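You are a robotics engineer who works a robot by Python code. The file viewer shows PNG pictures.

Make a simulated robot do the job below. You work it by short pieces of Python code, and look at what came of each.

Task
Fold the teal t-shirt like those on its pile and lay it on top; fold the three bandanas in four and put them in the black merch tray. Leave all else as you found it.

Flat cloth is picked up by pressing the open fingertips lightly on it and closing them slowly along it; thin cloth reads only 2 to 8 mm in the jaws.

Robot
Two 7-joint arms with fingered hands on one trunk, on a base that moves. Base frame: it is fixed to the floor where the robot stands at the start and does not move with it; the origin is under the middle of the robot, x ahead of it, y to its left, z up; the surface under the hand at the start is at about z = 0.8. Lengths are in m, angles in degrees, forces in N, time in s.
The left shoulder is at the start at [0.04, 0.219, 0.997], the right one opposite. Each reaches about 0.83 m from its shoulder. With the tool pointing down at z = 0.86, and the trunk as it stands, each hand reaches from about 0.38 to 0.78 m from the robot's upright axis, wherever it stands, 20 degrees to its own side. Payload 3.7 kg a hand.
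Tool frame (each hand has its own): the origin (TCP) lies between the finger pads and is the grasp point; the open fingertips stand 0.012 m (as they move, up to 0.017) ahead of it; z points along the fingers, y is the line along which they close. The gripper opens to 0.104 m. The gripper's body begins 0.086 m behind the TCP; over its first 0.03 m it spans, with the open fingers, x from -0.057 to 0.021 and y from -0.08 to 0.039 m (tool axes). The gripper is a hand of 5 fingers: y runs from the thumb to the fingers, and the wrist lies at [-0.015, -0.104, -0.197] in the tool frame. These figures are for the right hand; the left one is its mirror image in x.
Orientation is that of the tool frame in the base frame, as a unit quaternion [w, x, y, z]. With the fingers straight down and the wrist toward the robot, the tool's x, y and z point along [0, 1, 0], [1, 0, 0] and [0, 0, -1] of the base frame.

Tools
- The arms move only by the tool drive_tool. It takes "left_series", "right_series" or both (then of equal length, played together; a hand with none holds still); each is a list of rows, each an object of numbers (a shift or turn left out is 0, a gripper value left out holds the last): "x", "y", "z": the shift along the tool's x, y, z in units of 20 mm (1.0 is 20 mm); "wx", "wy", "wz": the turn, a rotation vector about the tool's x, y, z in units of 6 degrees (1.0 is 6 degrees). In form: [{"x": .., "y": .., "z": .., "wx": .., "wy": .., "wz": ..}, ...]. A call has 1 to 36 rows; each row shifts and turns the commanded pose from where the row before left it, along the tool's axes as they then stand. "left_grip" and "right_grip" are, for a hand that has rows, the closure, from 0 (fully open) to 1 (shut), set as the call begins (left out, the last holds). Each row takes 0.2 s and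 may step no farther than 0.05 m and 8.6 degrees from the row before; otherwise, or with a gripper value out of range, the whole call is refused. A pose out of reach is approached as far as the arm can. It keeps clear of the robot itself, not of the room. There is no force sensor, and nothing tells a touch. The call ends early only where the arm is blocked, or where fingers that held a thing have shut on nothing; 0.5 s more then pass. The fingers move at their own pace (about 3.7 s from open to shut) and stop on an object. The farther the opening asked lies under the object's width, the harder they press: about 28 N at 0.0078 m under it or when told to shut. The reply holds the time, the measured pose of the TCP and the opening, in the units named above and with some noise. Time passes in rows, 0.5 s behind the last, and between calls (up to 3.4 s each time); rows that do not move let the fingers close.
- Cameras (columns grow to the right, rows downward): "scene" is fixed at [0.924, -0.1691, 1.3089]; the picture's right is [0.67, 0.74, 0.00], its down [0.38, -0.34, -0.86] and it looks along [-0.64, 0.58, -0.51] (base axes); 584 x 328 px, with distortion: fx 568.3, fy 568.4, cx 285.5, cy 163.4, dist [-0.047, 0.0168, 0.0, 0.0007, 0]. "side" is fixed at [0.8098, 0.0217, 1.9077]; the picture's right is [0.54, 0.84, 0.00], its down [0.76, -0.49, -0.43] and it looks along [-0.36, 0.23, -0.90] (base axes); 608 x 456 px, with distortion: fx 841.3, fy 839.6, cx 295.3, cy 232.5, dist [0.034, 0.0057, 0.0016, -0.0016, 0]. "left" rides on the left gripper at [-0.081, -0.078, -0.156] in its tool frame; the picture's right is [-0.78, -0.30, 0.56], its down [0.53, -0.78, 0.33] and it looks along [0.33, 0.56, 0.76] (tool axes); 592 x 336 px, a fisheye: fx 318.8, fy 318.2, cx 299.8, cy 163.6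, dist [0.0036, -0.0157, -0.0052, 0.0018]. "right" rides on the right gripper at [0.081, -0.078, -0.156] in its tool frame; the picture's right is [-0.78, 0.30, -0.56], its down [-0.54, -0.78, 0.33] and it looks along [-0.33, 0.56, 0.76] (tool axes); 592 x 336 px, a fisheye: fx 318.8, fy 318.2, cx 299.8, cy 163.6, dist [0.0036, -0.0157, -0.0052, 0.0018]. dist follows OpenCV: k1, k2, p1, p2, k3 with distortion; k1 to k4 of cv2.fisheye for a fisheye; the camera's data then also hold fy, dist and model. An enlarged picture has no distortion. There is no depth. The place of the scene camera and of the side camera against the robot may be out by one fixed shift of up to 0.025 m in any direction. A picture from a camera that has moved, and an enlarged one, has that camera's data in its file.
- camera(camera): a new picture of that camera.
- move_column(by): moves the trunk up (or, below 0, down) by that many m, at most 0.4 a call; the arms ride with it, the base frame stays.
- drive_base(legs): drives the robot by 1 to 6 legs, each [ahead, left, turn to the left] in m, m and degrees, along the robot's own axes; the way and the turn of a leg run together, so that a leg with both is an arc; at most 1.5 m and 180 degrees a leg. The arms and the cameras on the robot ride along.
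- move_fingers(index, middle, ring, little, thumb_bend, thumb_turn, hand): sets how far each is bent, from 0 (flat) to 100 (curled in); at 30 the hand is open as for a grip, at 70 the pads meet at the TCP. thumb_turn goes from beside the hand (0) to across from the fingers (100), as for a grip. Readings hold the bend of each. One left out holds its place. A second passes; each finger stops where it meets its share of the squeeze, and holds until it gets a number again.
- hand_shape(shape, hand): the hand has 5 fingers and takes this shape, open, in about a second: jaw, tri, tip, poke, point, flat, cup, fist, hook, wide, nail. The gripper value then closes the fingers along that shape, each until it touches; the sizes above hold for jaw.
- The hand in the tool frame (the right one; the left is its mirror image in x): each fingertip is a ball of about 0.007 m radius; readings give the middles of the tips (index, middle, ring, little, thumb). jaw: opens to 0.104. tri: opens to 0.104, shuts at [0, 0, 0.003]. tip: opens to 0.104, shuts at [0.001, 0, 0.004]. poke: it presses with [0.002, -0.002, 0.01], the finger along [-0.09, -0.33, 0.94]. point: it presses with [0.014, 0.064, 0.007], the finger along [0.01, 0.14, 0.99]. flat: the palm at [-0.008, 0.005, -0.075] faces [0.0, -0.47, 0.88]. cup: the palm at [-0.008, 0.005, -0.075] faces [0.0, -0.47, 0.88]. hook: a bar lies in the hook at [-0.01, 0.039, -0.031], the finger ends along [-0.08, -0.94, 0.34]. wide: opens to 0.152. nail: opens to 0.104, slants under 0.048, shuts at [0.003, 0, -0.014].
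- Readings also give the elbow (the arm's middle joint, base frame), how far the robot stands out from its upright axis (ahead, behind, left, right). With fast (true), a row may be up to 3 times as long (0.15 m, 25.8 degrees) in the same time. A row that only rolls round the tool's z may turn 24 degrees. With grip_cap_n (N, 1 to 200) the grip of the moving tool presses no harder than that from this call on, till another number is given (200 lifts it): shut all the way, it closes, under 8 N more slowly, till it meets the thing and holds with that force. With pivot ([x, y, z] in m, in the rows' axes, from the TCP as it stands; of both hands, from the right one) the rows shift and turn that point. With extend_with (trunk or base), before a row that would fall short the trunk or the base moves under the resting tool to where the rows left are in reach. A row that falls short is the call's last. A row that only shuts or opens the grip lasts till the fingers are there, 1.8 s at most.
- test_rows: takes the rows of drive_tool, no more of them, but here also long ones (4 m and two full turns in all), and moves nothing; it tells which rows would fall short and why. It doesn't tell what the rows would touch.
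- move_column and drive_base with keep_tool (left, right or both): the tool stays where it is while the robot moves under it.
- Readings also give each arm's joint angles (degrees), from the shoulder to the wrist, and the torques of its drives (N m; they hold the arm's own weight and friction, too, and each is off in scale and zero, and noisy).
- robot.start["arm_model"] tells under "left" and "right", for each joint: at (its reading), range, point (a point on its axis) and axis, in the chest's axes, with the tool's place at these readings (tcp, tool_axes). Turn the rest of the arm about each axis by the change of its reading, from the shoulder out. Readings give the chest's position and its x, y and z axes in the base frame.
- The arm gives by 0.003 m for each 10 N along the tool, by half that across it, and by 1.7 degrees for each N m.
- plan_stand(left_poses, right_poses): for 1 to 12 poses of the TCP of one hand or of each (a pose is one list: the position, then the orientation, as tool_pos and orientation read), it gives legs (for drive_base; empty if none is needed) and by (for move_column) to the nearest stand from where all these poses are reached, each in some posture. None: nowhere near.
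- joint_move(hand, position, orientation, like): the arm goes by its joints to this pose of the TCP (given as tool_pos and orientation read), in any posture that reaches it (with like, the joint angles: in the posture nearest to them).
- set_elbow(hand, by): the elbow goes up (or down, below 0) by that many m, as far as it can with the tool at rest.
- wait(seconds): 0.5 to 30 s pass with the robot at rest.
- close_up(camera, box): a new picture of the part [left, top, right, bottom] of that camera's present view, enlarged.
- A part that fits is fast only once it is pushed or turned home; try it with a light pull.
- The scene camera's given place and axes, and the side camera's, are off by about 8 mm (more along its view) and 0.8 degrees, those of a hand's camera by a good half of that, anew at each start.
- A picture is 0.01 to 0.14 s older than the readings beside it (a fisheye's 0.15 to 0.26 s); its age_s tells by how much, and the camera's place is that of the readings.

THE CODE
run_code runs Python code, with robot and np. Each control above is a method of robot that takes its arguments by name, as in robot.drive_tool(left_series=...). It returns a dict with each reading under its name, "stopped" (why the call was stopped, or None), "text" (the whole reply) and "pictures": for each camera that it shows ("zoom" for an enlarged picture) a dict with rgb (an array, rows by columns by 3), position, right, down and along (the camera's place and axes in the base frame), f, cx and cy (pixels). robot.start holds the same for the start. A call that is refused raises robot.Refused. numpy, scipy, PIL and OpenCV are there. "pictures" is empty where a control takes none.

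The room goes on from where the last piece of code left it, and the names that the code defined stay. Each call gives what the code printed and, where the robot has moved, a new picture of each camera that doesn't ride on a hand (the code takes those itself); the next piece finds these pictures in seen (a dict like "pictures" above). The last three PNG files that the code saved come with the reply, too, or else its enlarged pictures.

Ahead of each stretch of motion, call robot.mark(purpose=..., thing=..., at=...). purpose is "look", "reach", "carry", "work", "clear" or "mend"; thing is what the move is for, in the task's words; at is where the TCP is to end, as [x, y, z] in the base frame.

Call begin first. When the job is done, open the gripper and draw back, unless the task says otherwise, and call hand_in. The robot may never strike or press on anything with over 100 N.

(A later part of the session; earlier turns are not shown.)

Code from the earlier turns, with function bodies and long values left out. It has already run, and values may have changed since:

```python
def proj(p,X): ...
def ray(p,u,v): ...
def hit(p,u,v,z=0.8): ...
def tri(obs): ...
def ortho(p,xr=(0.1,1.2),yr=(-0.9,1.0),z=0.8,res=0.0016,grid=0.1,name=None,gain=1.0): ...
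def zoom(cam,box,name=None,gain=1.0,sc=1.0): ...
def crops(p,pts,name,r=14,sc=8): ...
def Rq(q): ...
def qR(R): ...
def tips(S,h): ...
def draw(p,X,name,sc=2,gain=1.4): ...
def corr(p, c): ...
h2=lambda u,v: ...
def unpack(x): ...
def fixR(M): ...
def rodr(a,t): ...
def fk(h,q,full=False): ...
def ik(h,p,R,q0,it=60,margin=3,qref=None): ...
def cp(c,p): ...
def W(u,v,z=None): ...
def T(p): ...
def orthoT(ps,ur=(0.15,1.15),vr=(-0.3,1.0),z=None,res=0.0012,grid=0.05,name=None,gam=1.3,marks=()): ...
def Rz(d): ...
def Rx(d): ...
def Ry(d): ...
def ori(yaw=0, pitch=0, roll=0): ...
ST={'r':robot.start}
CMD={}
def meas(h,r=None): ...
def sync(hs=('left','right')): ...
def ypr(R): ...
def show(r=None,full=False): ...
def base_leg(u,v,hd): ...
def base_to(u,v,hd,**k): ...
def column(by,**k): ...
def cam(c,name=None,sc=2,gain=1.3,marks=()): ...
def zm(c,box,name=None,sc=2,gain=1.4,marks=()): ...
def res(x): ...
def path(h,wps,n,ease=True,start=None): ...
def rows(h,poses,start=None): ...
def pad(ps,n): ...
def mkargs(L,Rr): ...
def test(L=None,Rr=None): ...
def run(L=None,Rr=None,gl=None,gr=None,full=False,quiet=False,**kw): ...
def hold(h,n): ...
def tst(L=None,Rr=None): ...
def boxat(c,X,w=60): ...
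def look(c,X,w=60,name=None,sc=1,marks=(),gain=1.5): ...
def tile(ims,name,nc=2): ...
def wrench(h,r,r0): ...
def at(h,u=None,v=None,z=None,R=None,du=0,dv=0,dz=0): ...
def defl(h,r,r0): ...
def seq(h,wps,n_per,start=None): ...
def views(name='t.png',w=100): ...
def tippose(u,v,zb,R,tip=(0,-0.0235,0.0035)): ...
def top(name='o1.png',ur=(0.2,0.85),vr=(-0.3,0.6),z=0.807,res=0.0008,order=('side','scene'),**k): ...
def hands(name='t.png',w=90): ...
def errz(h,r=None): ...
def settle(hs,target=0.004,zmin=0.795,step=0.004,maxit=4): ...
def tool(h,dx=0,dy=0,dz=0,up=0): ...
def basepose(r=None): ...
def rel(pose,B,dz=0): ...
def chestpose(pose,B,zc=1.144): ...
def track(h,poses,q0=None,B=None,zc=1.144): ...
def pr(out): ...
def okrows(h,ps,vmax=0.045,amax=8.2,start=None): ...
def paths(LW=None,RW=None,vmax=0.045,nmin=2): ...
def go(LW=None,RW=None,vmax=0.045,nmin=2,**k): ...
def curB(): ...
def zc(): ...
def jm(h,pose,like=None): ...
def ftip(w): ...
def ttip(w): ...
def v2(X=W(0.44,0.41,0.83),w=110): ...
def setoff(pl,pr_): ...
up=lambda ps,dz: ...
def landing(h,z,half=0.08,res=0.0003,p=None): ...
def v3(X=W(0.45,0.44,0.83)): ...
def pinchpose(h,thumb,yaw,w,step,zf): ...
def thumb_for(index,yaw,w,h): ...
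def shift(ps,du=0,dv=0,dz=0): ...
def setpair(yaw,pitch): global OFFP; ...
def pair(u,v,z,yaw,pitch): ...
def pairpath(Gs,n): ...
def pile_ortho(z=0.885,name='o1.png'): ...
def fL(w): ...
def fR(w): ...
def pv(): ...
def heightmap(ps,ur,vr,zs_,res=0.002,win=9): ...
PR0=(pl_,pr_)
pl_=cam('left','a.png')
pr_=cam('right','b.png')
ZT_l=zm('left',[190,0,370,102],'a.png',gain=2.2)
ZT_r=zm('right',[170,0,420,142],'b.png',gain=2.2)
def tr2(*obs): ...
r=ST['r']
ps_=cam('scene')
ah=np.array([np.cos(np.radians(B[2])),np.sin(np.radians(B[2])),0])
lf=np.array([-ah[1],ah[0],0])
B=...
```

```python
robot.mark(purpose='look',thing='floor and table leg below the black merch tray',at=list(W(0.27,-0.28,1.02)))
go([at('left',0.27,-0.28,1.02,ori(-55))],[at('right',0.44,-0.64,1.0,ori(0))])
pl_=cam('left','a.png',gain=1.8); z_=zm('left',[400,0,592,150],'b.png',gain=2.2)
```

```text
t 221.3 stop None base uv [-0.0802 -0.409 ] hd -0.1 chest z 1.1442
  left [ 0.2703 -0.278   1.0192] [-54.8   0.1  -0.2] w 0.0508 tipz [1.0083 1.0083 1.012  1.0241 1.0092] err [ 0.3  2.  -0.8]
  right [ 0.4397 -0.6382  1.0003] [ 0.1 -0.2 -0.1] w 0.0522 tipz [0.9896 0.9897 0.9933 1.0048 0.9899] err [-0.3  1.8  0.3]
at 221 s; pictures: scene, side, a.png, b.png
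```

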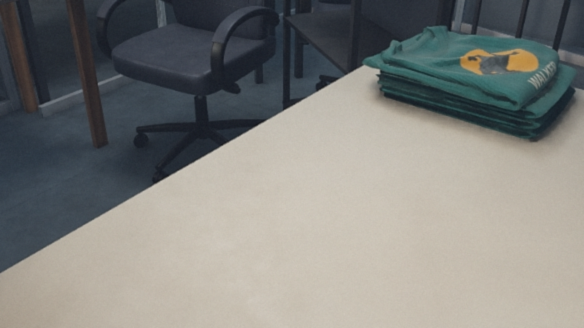

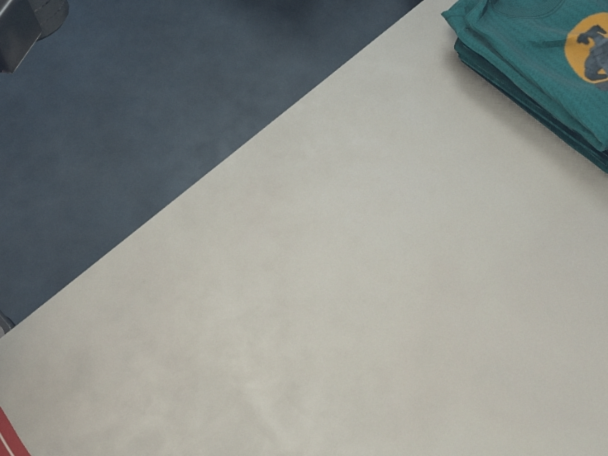

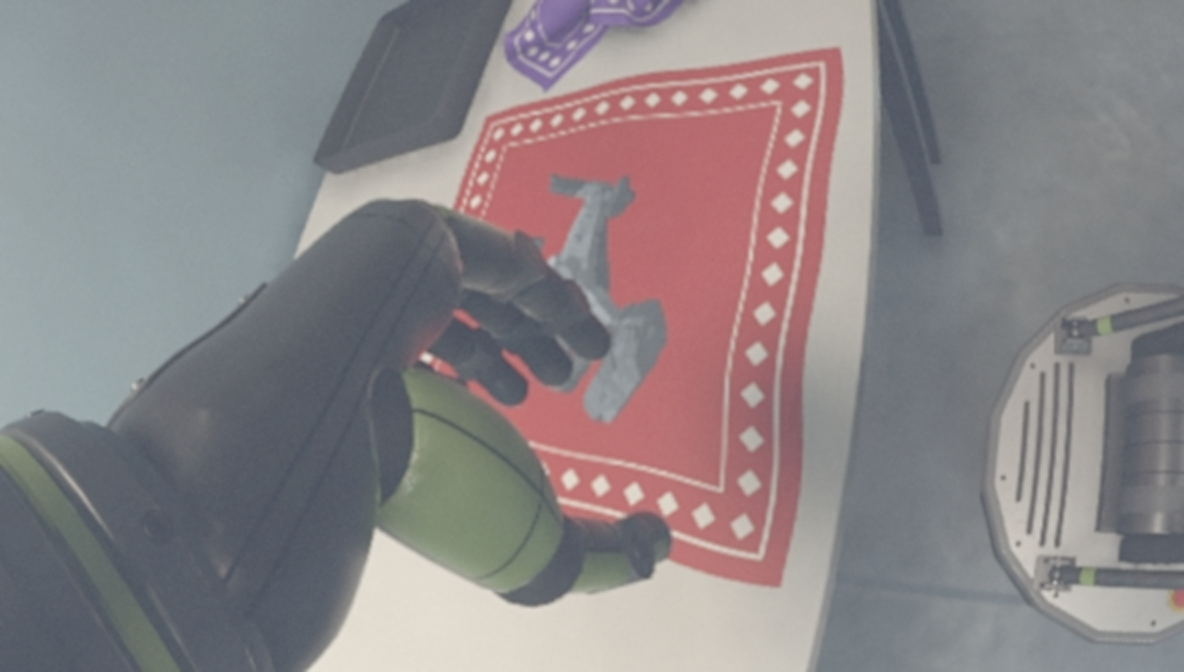

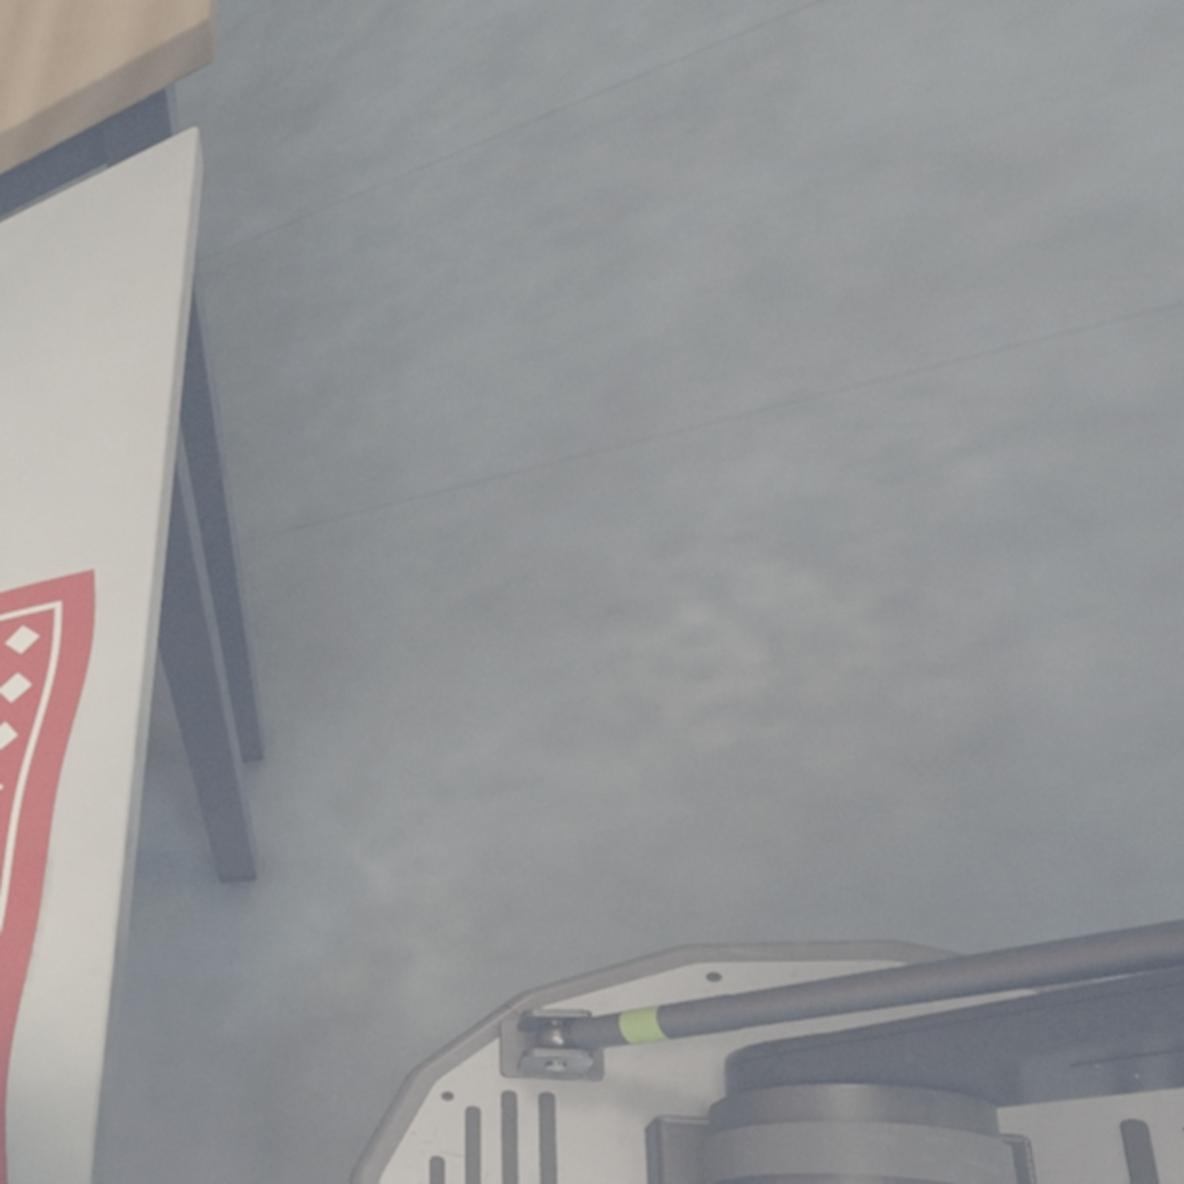

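```python
for a in [(255,879),(220,881),(262,760)]: print('leg foot',np.round(T(hit(z_,*h2(*a),0.0)),3))
print('table corner',np.round(T(hit(z_,*h2(196,127),0.8)),3))
for zz in (0.15,0.25,0.33):
    print(zz,[np.round(T(hit(pl_,*h2(*a),zz))[:2]-curB()[:2],3) for a in [(982,470),(995,395),(1020,345),(1062,305),(1120,283),(1165,283),(1000,560),(1110,645)]])
robot.mark(purpose='reach',thing='red bandana',at=list(W(0.472,-0.261,0.817)))
go([at('left',0.45,-0.262,0.90,ori(-8)),at('left',0.472,-0.261,0.832,ori(0))],[at('right',0.468,-0.613,0.88,ori(0)),at('right',0.472,-0.610,0.826,ori(0))])
tile([landing('left',0.802),landing('right',0.802)],'t.png')
```

```text
leg foot [ 0.276 -0.854  0.   ]
leg foot [ 0.313 -0.855  0.   ]
leg foot [ 0.275 -1.02   0.   ]
table corner [ 0.244 -0.908  0.8  ]
0.15 [array([0.256, 0.026]), array([ 0.245, -0.092]), array([ 0.206, -0.175]), array([ 0.132, -0.243]), array([ 0.024, -0.281]), array([-0.063, -0.283]), array([0.208, 0.16 ]), array([-0.   ,  0.278])]
0.25 [array([0.255, 0.038]), array([ 0.244, -0.069]), array([ 0.209, -0.143]), array([ 0.142, -0.204]), array([ 0.045, -0.24 ]), array([-0.033, -0.241]), array([0.211, 0.159]), array([0.023, 0.266])]
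0.33 [array([0.254, 0.047]), array([ 0.244, -0.05 ]), array([ 0.212, -0.118]), array([ 0.151, -0.174]), array([ 0.062, -0.206]), array([-0.01 , -0.207]), array([0.214, 0.158]), array([0.042, 0.256])]
t 224.5 stop None base uv [-0.0802 -0.409 ] hd -0.1 chest z 1.1434
  left [ 0.472  -0.2594  0.8313] [ 0.  -0.2  0. ] w 0.0508 tipz [0.8203 0.8203 0.824  0.8362 0.8214] err [-0.   1.6 -0.7]
  right [ 0.4724 -0.6094  0.8255] [ 0.  -0.2 -0.1] w 0.0522 tipz [0.8148 0.8149 0.8185 0.83   0.8151] err [ 0.4  0.6 -0.5]
at 225 s; pictures: scene, side, t.png
```

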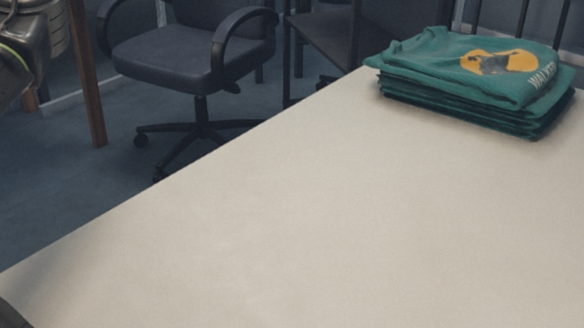

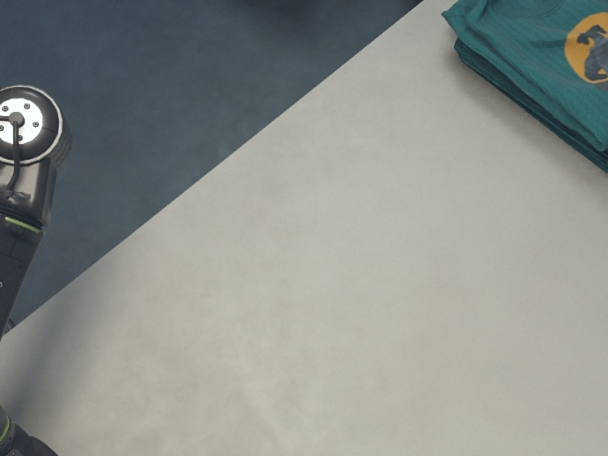

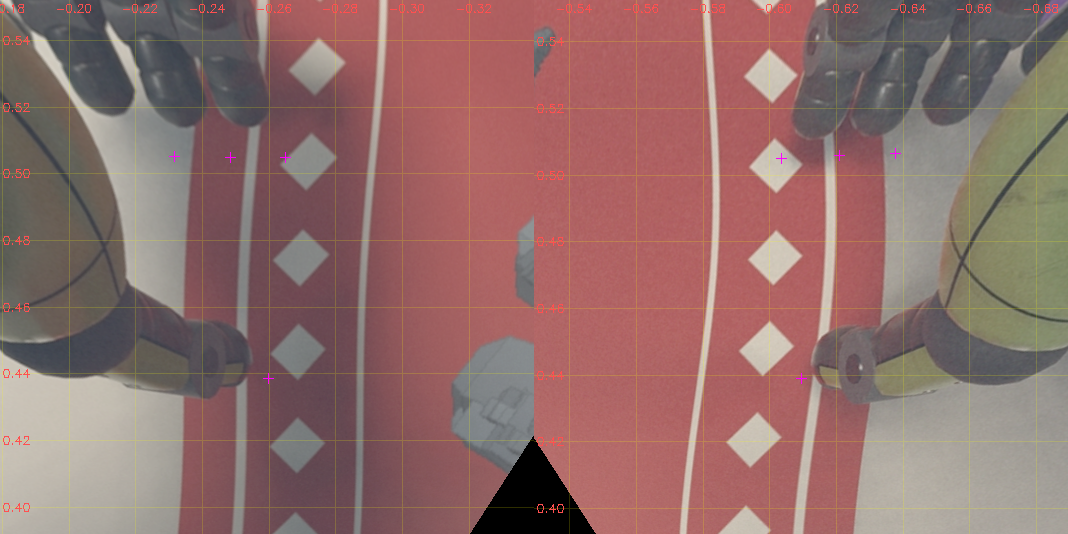

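```python
rf=ST['r']
run([at('left',u=0.4745,z=0.822),at('left',u=0.4745,z=0.8135)],[at('right',u=0.4745,z=0.815),at('right',u=0.4745,z=0.8065)],quiet=True)
settle(['left','right'],target=0.0035)
for h in ('left','right'): print(h,wrench(h,ST['r'],rf),defl(h,ST['r'],rf),CMD[h][0][2])
```

```text
t 225.4 stop None base uv [-0.0802 -0.409 ] hd -0.1 chest z 1.1436
  left [ 0.4749 -0.2596  0.8161] [ 0.1  0.2 -0.1] w 0.0508 tipz [0.8053 0.8053 0.809  0.8212 0.806 ] err [0.4 1.4 2.6]
  right [ 0.4754 -0.6091  0.8106] [ 0.   0.1 -0.1] w 0.0522 tipz [0.8    0.8006 0.8037 0.8152 0.8011] err [0.9 0.9 4.1]
left [0.5 1.1 5.5] [0. 0. 0. 0. 0.] 0.8135000000000002
right [-0.   0.3  6.3] [0.  0.9 0.  0.  1.2] 0.8065000000000002
at 225 s; pictures: scene, side
```

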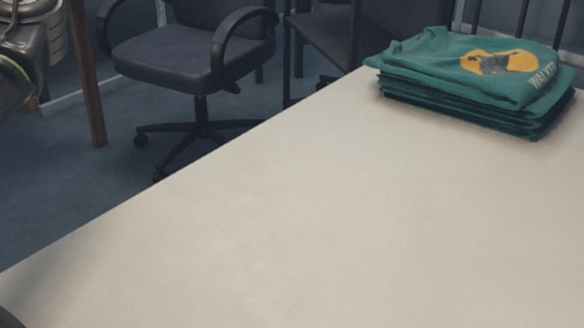

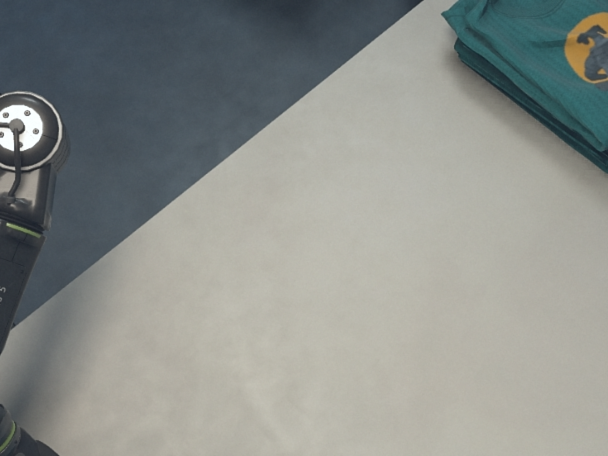

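```python
robot.mark(purpose='work',thing='red bandana (pinch its middle line)',at=list(CMD['left'][0]))
run(hold('left',9),hold('right',9),gl=1,gr=1)
tile([look('left',CMD['left'][0],90)[1],look('right',CMD['right'][0],90)[1],draw(cam('left'),[],None,1),draw(cam('right'),[],None,1)],'t.png')
```

```text
t 230.0 stop None base uv [-0.0802 -0.409 ] hd -0.1 chest z 1.1435
  left [ 0.4755 -0.2615  0.8186] [-0.1  0.3 -0.4] w 0.0 tipz [0.8066 0.8087 0.8115 0.8231 0.8097] err [ 1.  -0.5  5.1]
  right [ 0.4756 -0.6079  0.8111] [0.1 0.1 0.1] w 0.0 tipz [0.8    0.8002 0.8024 0.8159 0.802 ] err [1.1 2.1 4.6]
at 230 s; pictures: scene, side, t.png
```

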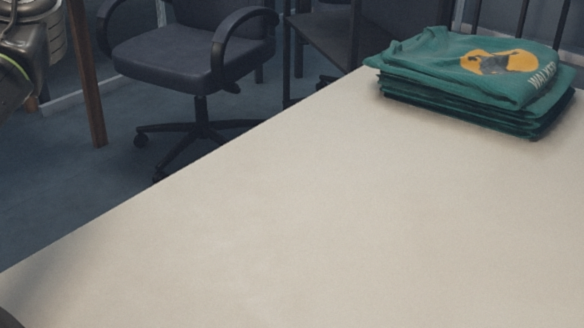

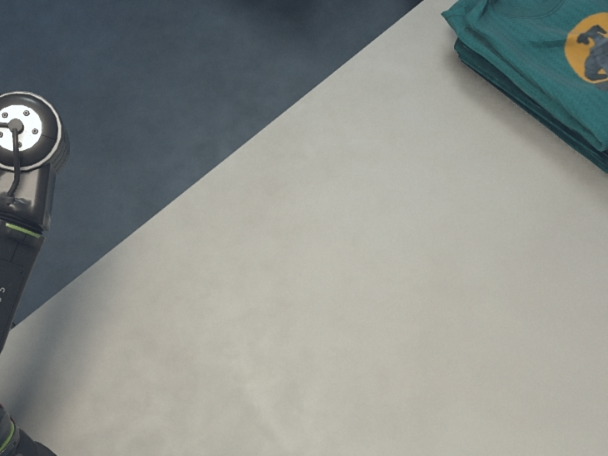

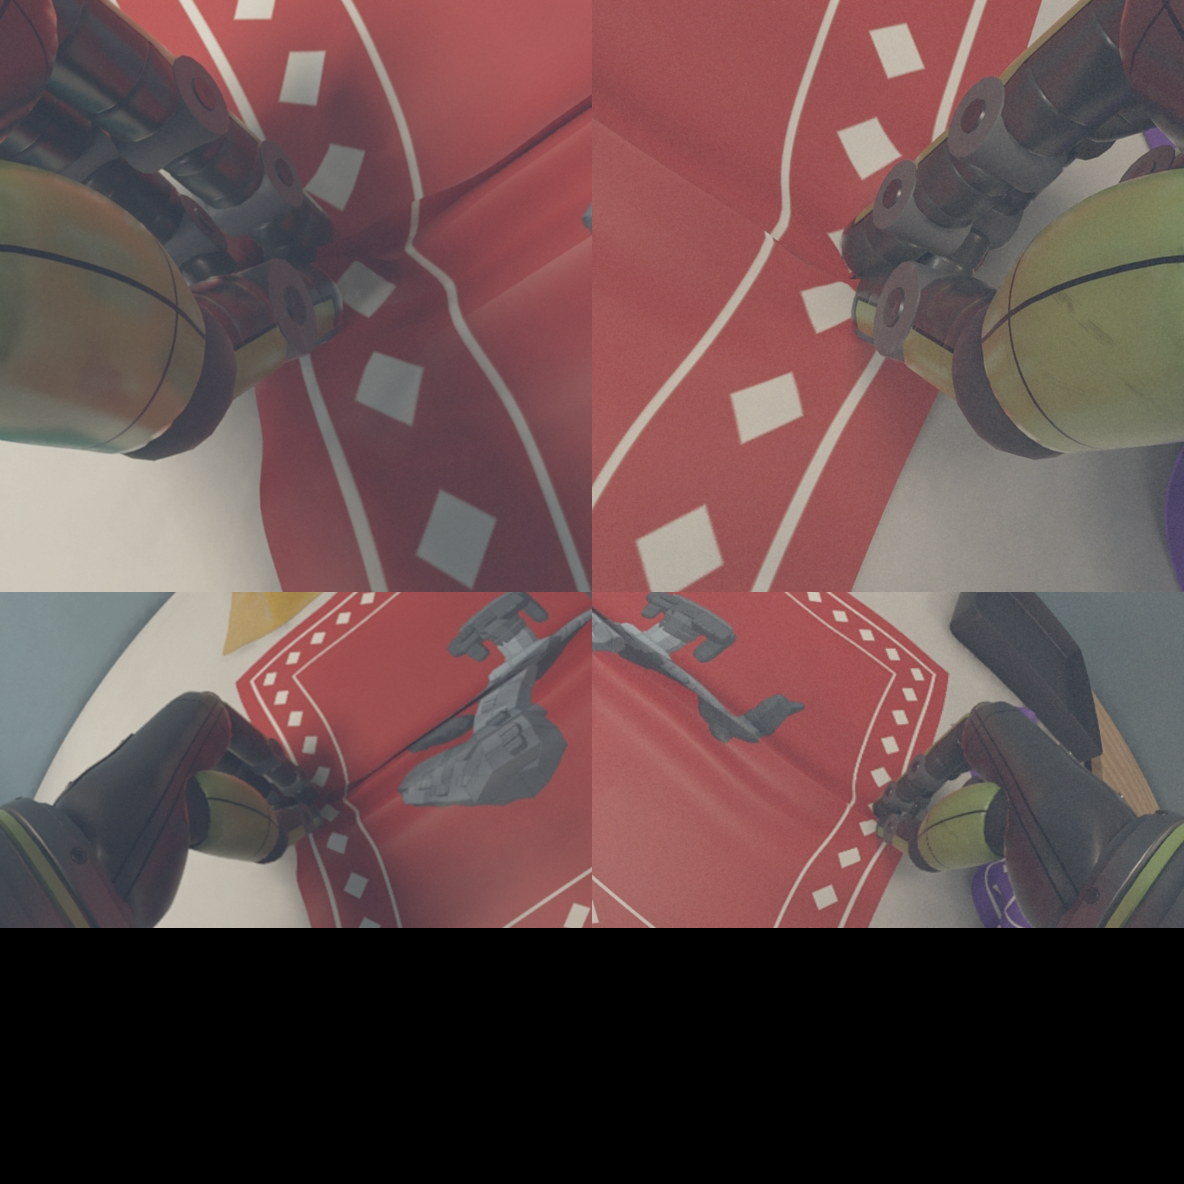

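```python
ZO={'left':0.003,'right':-0.003}
def PP(u,v,z,yaw,pitch,sep,toe=0):
    l=np.array([-np.sin(np.radians(yaw)),np.cos(np.radians(yaw))]); out=[]
    for h,s in (('left',1),('right',-1)):
        c=np.array([u,v])+s*sep/2*l; out.append((W(c[0],c[1],z+ZO[h]),ori(yaw,pitch)@Rz(s*toe)))
    return out
def dirv(yaw): return np.array([np.cos(np.radians(yaw)),np.sin(np.radians(yaw))])
def chk(Gs,B,zc_=1.144):
    ps=[PP(*g) for g in Gs]
    for i,h in enumerate(('left','right')): pr(track(h,[p[i] for p in ps],B=B,zc=zc_))
robot.mark(purpose='work',thing='red bandana (first fold)',at=list(W(0.48,-0.259,1.04)))
a=PP(0.478,-0.4355,0.87,0,0,0.353); b=PP(0.485,-0.43,1.04,0,0,0.353)
go([a[0],b[0]],[a[1],b[1]],vmax=0.032)
tile([draw(cam('left'),[],None,1),draw(cam('right'),[],None,1)],'t.png')
for yaw,C in ((45,(0.475,-0.37)),(-45,(0.48,-0.2))):
  C=np.array(C); d=dirv(yaw); S=C+0.11*d; E=C-0.085*d; d2=dirv(-yaw)
  for B in [(-0.08,-0.41,0),(-0.15,C[1],0),(-0.15,C[1]-0.1*np.sign(yaw),15*np.sign(yaw)),(-0.15,C[1]+0.1*np.sign(yaw),-15*np.sign(yaw))]:
    print(yaw,B); chk([(*S,1.03,yaw,0,0.353),(*E,0.83,yaw,25,0.353),(*C,0.95,0,0,0.3),(*C,0.813,-yaw,0,0.16,12),(*C,1.03,-yaw,0,0.16,12)],B)
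```

```text
t 233.2 stop None base uv [-0.0802 -0.409 ] hd -0.1 chest z 1.1424
  left [ 0.4849 -0.2512  1.0424] [-0.1  0.1 -0.1] w 0.0 tipz [1.0302 1.0321 1.0355 1.0471 1.033 ] err [-0.1  2.3 -0.6]
  right [ 0.4849 -0.6055  1.0365] [ 0.1 -0.2 -0.1] w 0.0002 tipz [1.0249 1.0248 1.0283 1.041  1.0309] err [-0.1  1.  -0.5]
45 (-0.08, -0.41, 0)
    m14(j6) | X4(j6) | m34(j3) | m49(j2) | m47(j6)
    X63(j4) | m61(j2) | m23(j6) | m9(j6) | m7(j6)
45 (-0.15, np.float64(-0.37), 0)
    m17(j6) | m1(j6) | m42(j3) | X4(j4) | X247(j2)
    X122(j4) | X894(j1) | X770(j1) | X853(j1) | X651(j1)
45 (-0.15, np.float64(-0.47), np.int64(15))
    m26(j6) | m1(j6) | m42(j2) | X51(j4) | X47(j4)
    X83(j4) | X899(j1) | X776(j1) | X861(j1) | X661(j1)
45 (-0.15, np.float64(-0.27), np.int64(-15))
    m10(j6) | m1(j6) | m38(j3) | m43(j4) | m46(j2)
    X173(j4) | X46(j4) | X754(j1) | X848(j1) | X647(j1)
-45 (-0.08, -0.41, 0)
    X61(j4) | X584(j2) | X668(j2) | X427(j2) | X333(j2)
    m5(j6) | X123(j2) | m28(j2) | X45(j2) | X635(j1)
-45 (-0.15, np.float64(-0.2), 0)
    X129(j4) | X632(j2) | X817(j1) | X846(j1) | X645(j1)
    m10(j6) | m1(j6) | m42(j3) | X15(j4) | m5(j4)
-45 (-0.15, np.float64(-0.1), np.int64(-15))
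    X88(j4) | m68(j5) | m29(j6) | m15(j6) | m7(j6)
    m18(j6) | X7(j6) | m41(j2) | X70(j4) | X52(j4)
-45 (-0.15, np.float64(-0.30000000000000004), np.int64(15))
    X180(j4) | X39(j4) | X764(j1) | X848(j1) | X646(j1)
    m6(j6) | m1(j6) | m38(j3) | m39(j4) | m45(j2)
at 233 s; pictures: scene, side, t.png
```

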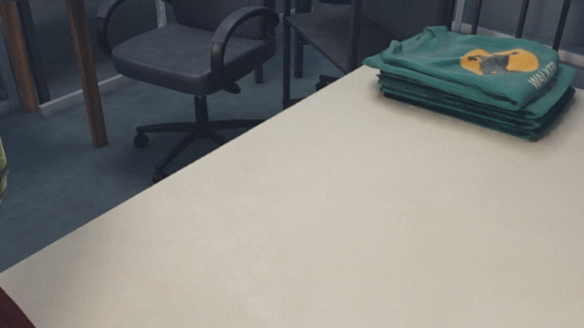

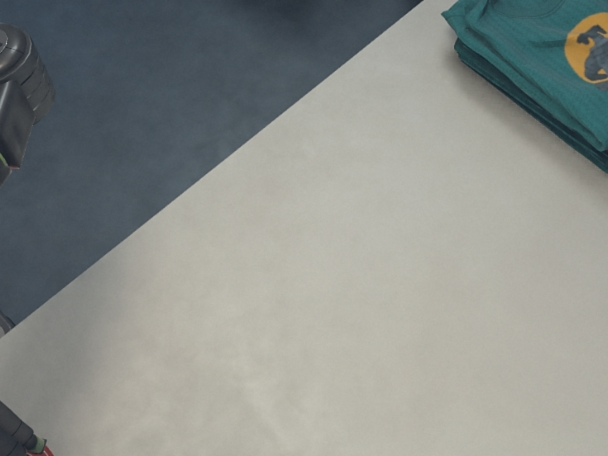

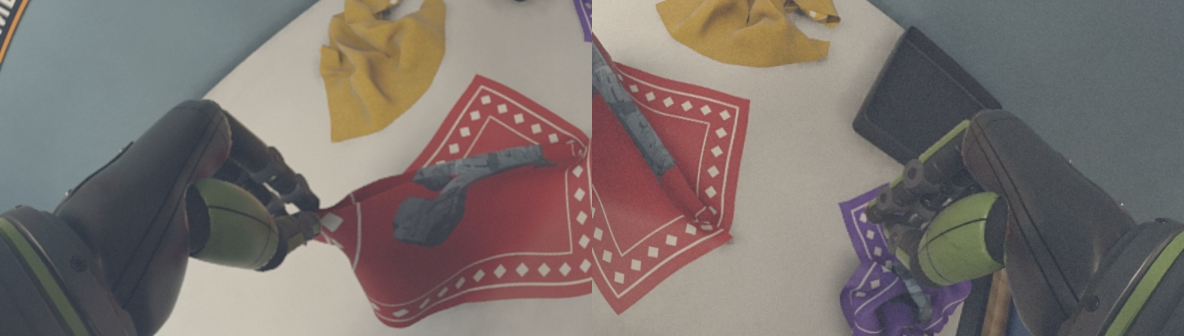

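```python
show(full=True); r=ST['r']; print(r['left_fingertips'],r['right_fingertips'])
pl_=cam('left'); pr_=cam('right')
tile([look('left',CMD['left'][0],60)[1],look('right',CMD['right'][0],60)[1],draw(zm('left',[330,60,592,336]),[],None,1),draw(zm('right',[0,40,260,320]),[],None,1)],'t.png')
orthoT([pr_,pl_],(0.2,0.8),(-0.8,-0.1),z=0.802,res=0.0008,name='o1.png');
```

```text
t 233.2 stop None base uv [-0.0802 -0.409 ] hd -0.1 chest z 1.1424
  left [ 0.4849 -0.2512  1.0424] [-0.1  0.1 -0.1] w 0.0 tipz [1.0302 1.0321 1.0355 1.0471 1.033 ] err [-0.1  2.3 -0.6]
    q [101.0, 40.4, -87.0, 98.0, 68.1, -79.2, 59.4] tau [14.45, -0.46, 6.88, -1.69, -0.78, 0.38, -0.07] bend [66.0, 72.0, 72.0, 72.0, 71.0, 100.0] elb [0.2112 0.0018 1.193 ]
  right [ 0.4849 -0.6055  1.0365] [ 0.1 -0.2 -0.1] w 0.0002 tipz [1.0249 1.0248 1.0283 1.041  1.0309] err [-0.1  1.  -0.5]
    q [81.2, 41.3, -60.1, 98.1, 57.3, -90.8, 47.1] tau [17.69, 1.07, 6.35, -0.88, -0.48, 0.69, -0.04] bend [69.0, 71.0, 71.0, 71.0, 65.0, 100.0] elb [ 0.2047 -0.8242  1.1148]
[[-0.0063, 0.0075, 0.0052], [0.0119, -0.0007, 0.0033], [0.029, -0.0015, -0.0001], [0.043, 0.0023, -0.0118], [-0.002, -0.0051, 0.0024]] [[0.0107, 0.002, 0.0046], [-0.0114, 0.0028, 0.0047], [-0.0275, 0.0025, 0.0013], [-0.0426, 0.0061, -0.0114], [-0.0002, -0.001, -0.0014]]
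at 233 s; pictures: t.png, o1.png
```

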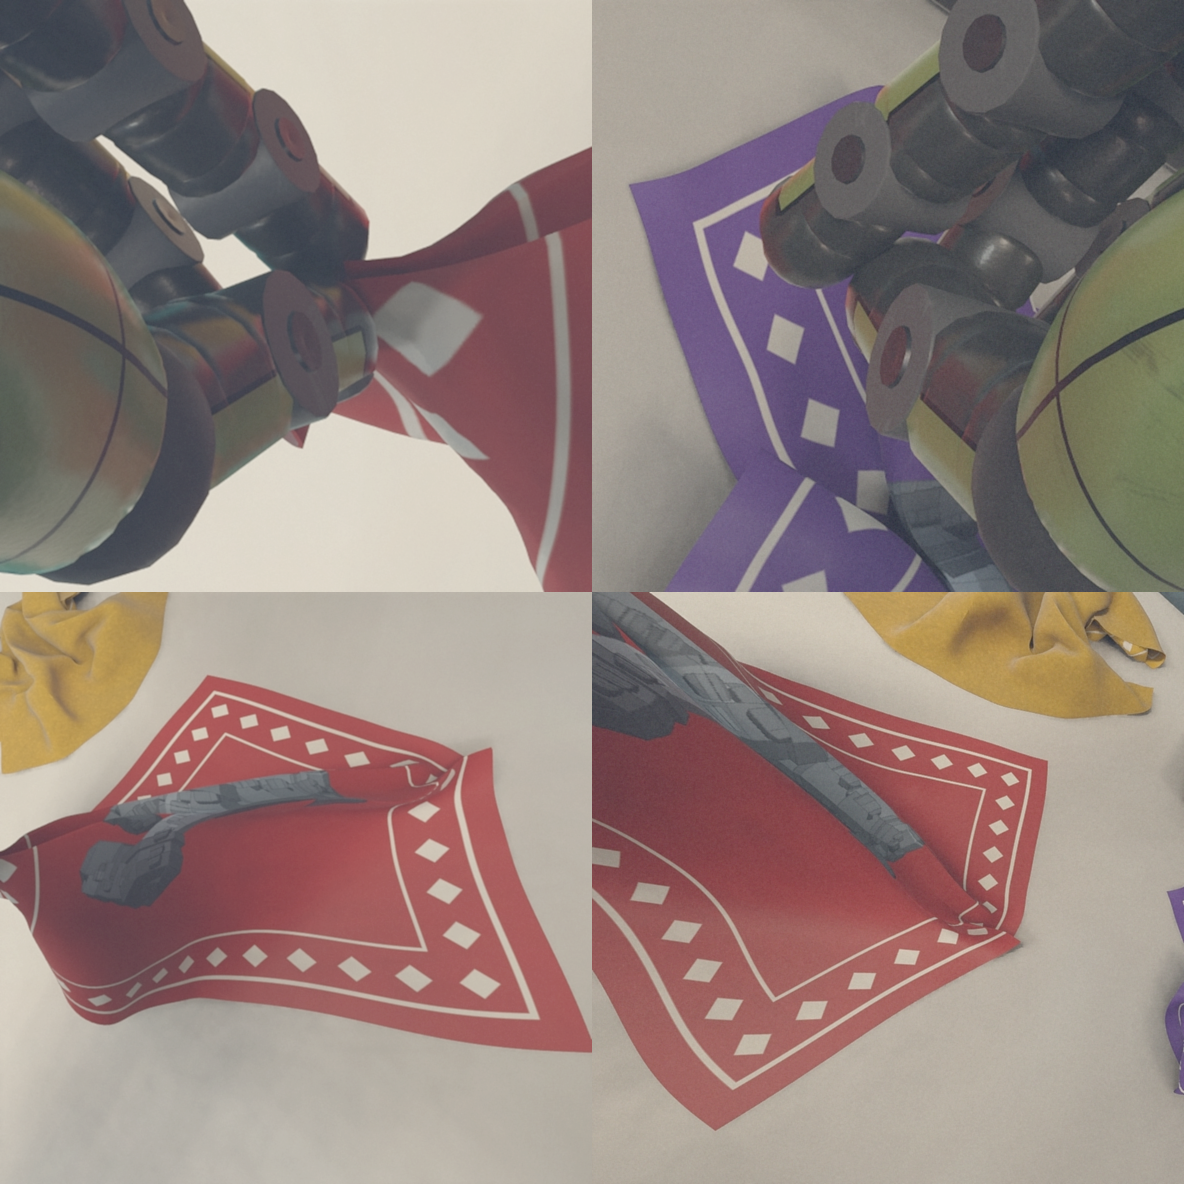

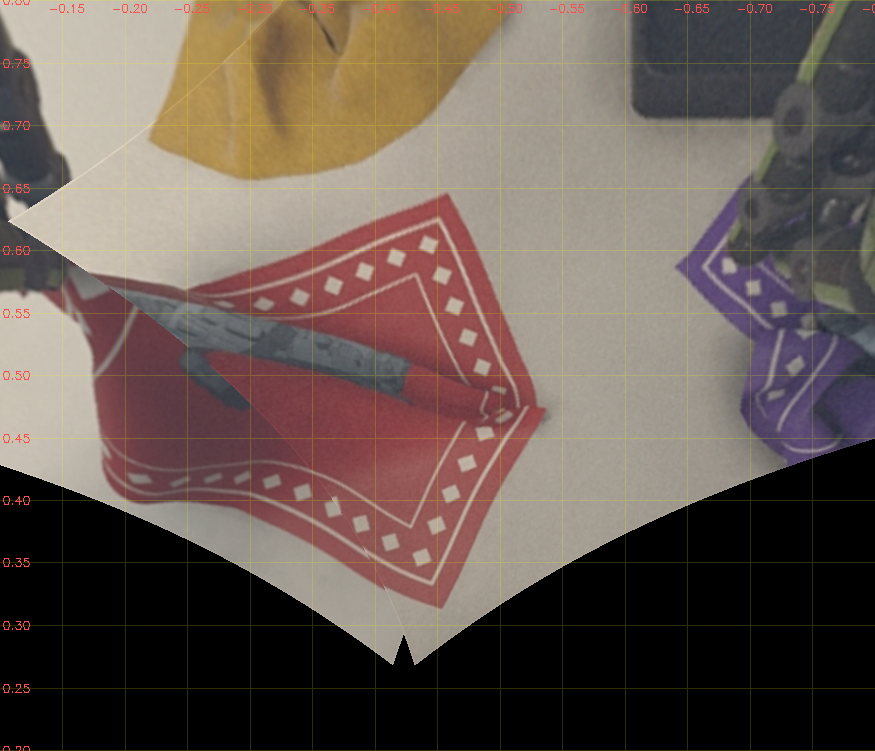

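```python
robot.mark(purpose='mend',thing='red bandana (pinch the right end again)',at=list(W(0.478,-0.502,0.812)))
L=path('left',[at('left',0.482,-0.215,0.975),at('left',0.48,-0.187,0.89)],10); R=path('right',[at('right',0.48,-0.53,0.93),at('right',0.478,-0.503,0.845)],10)
run(L,R,gr=0.42)
tile([landing('right',0.803),look('right',CMD['right'][0],130)[1],draw(cam('left'),[],None,1),draw(cam('right'),[],None,1)],'t.png')
```

```text
t 236.7 stop None base uv [-0.0802 -0.409 ] hd -0.1 chest z 1.1426
  left [ 0.4799 -0.1854  0.8894] [ 0.  -0.  -0.3] w 0.0 tipz [0.8772 0.879  0.8823 0.894  0.88  ] err [-0.1  1.6 -0.6]
  right [ 0.4784 -0.5025  0.8451] [ 0.  -0.2 -0.3] w 0.0605 tipz [0.834  0.8348 0.8386 0.8501 0.8355] err [0.4 0.5 0.1]
at 237 s; pictures: scene, side, t.png
```

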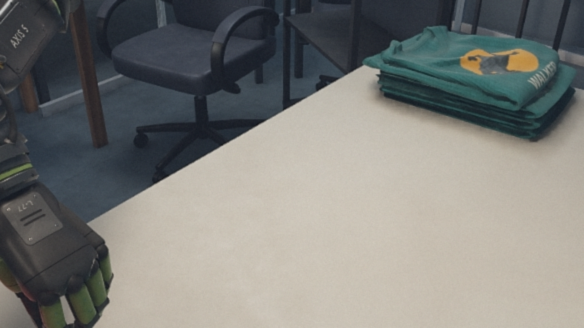

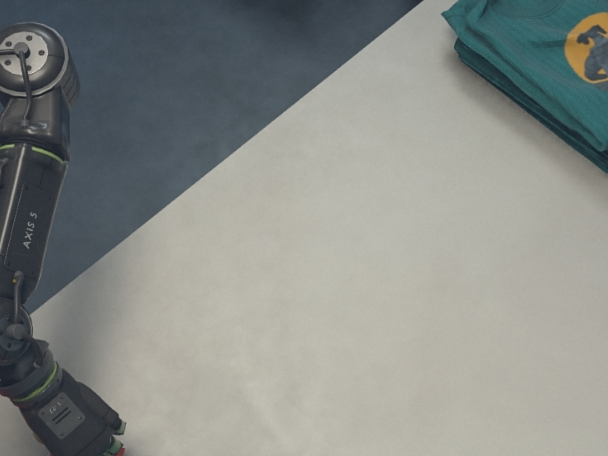

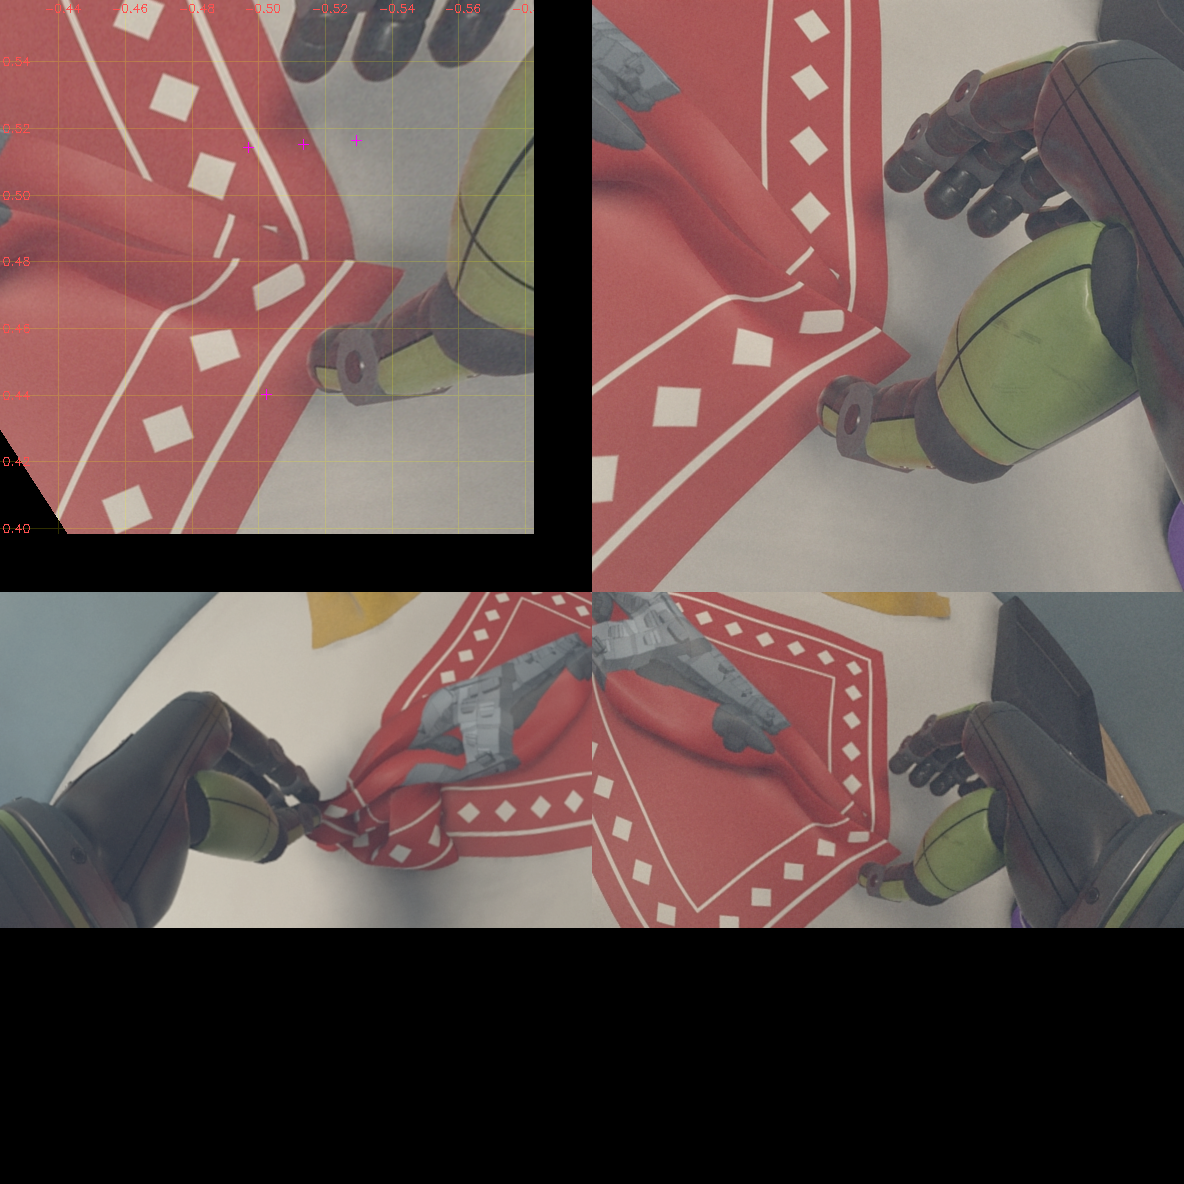

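```python
rf=ST['r']
run(None,path('right',[at('right',0.480,-0.488,0.825),at('right',0.480,-0.488,0.8065)],4),quiet=True); print(errz('right'),wrench('right',ST['r'],rf))
run(None,hold('right',10),gr=1); print(ST['r']['right_fingertips'],ST['r']['right_bend'])
a1=look('right',CMD['right'][0],70)[1]
run(None,path('right',[at('right',0.480,-0.483,0.85)],4)); print(ST['r']['right_fingertips'],ST['r']['right_bend'])
tile([a1,look('right',CMD['right'][0],70)[1],draw(cam('left'),[],None,1),draw(cam('right'),[],None,1)],'t.png')
```

```text
0.0044999999999998375 [-1.9 -1.   7.4]
t 242.7 stop None base uv [-0.0802 -0.409 ] hd -0.1 chest z 1.1437
  left [ 0.4799 -0.1851  0.8892] [ 0.   0.  -0.4] w 0.0 tipz [0.8771 0.8788 0.8821 0.8937 0.8798] err [-0.1  1.9 -0.8]
  right [ 0.4803 -0.4869  0.8098] [ 0.1 -0.2 -0.1] w 0.0 tipz [0.8002 0.8009 0.8028 0.8148 0.801 ] err [0.3 1.1 3.3]
[[0.0063, -0.0009, 0.0026], [-0.0106, -0.0026, 0.0019], [-0.0264, 0.0, 0.0], [-0.0423, 0.0017, -0.012], [0.0001, -0.0141, 0.0019]] [72.0, 73.0, 72.0, 72.0, 62.0, 100.0]
t 244.4 stop None base uv [-0.0802 -0.409 ] hd -0.1 chest z 1.1436
  left [ 0.48   -0.1852  0.8889] [ 0.  -0.  -0.3] w 0.0 tipz [0.8767 0.8785 0.8818 0.8935 0.8795] err [-0.   1.8 -1.1]
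  right [ 0.4805 -0.4824  0.85  ] [ 0.  -0.2 -0.3] w 0.0 tipz [0.8404 0.8412 0.8431 0.8552 0.841 ] err [ 0.5  0.6 -0. ]
[[0.0063, -0.0009, 0.0026], [-0.0109, -0.0037, 0.0019], [-0.0264, 0.0, 0.0], [-0.0423, 0.0017, -0.012], [0.0009, -0.0135, 0.002]] [71.0, 73.0, 72.0, 72.0, 63.0, 100.0]
at 244 s; pictures: scene, side, t.png
```

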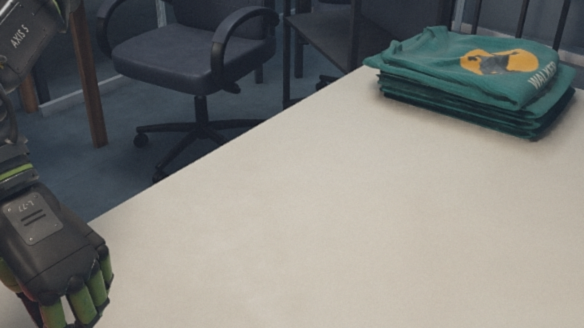

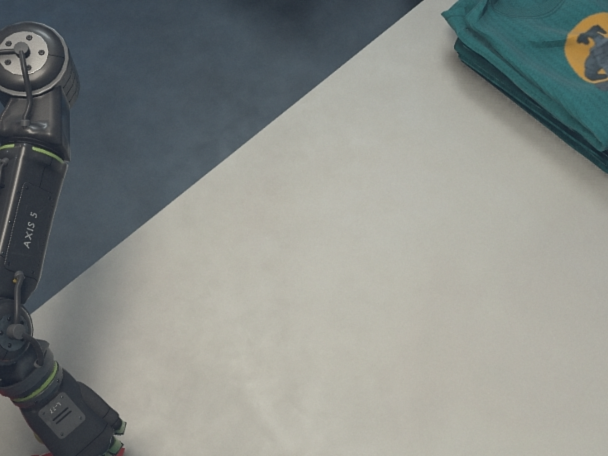

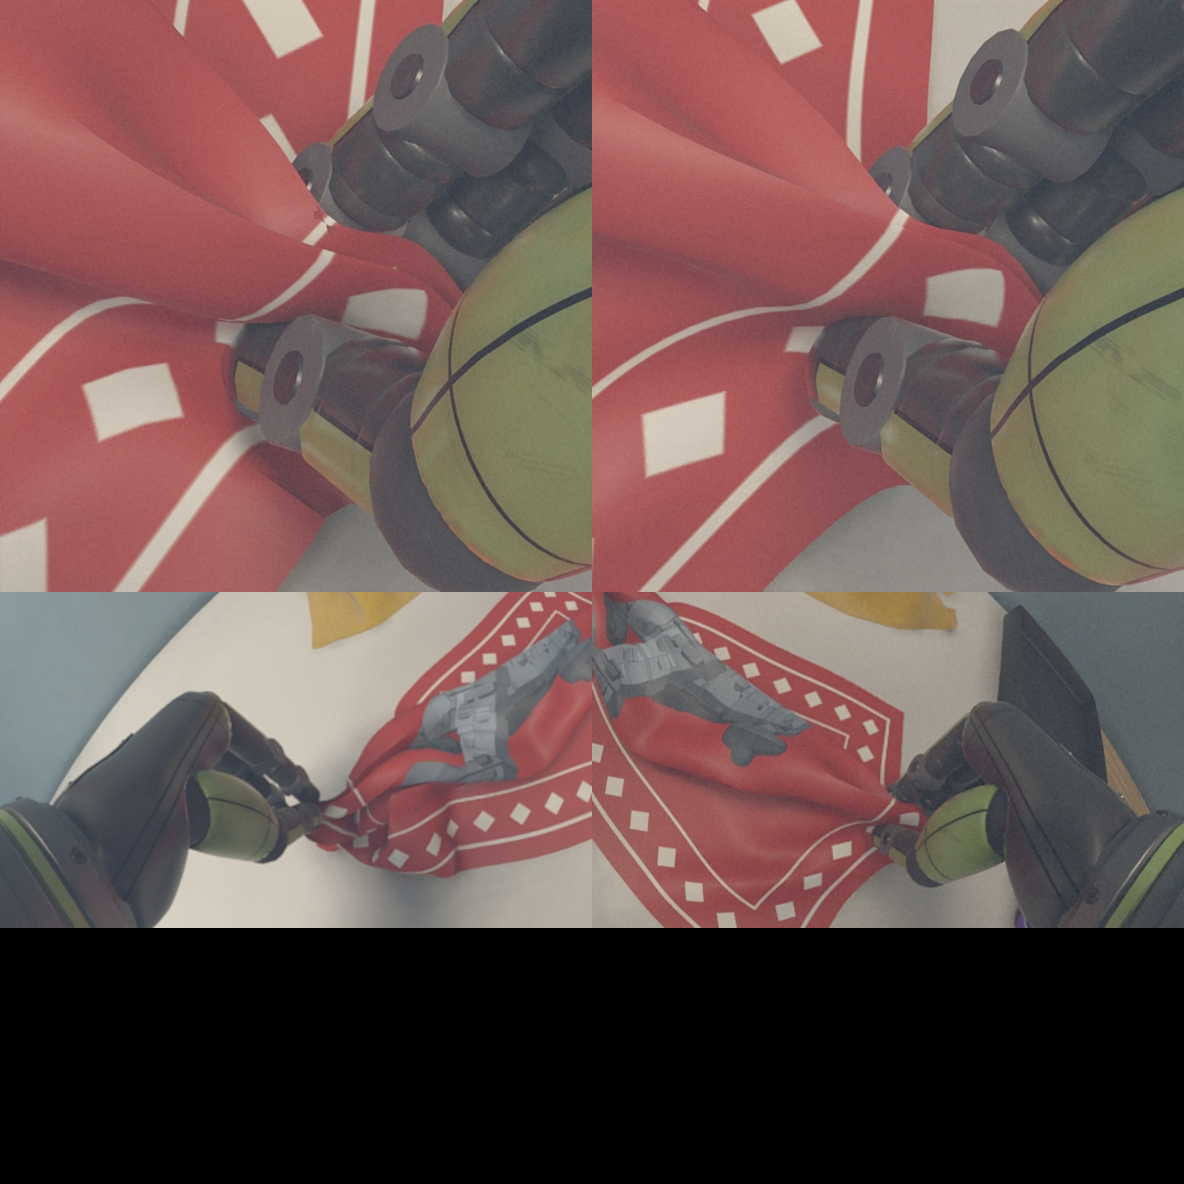

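```python
robot.mark(purpose='work',thing='red bandana (first fold)',at=list(W(0.49,-0.18,1.04)))
b=PP(0.49,-0.345,1.04,0,0,0.332)
go([b[0]],[b[1]],vmax=0.035)
robot.wait(seconds=0.5)
def views4(name='t.png'):
    tile([draw(cam(c),[],None,1) for c in ('left','right','scene','side')],name)
tile([draw(zm('left',[290,60,592,336]),[],None,1),draw(zm('right',[0,60,302,336]),[],None,1),draw(cam('left'),[],None,1),draw(cam('right'),[],None,1)],'t.png')
```

```text
t 246.2 stop None base uv [-0.0802 -0.409 ] hd -0.1 chest z 1.1436
  left [ 0.4901 -0.1769  1.0428] [-0.1 -0.  -0.2] w 0.0 tipz [1.0306 1.0325 1.0358 1.0475 1.0334] err [ 0.1  2.1 -0.2]
  right [ 0.4898 -0.5098  1.0371] [ 0.1 -0.2 -0.3] w 0.0 tipz [1.0275 1.0283 1.0302 1.0423 1.0281] err [-0.2  1.2  0.1]
at 248 s; pictures: scene, side, t.png
```

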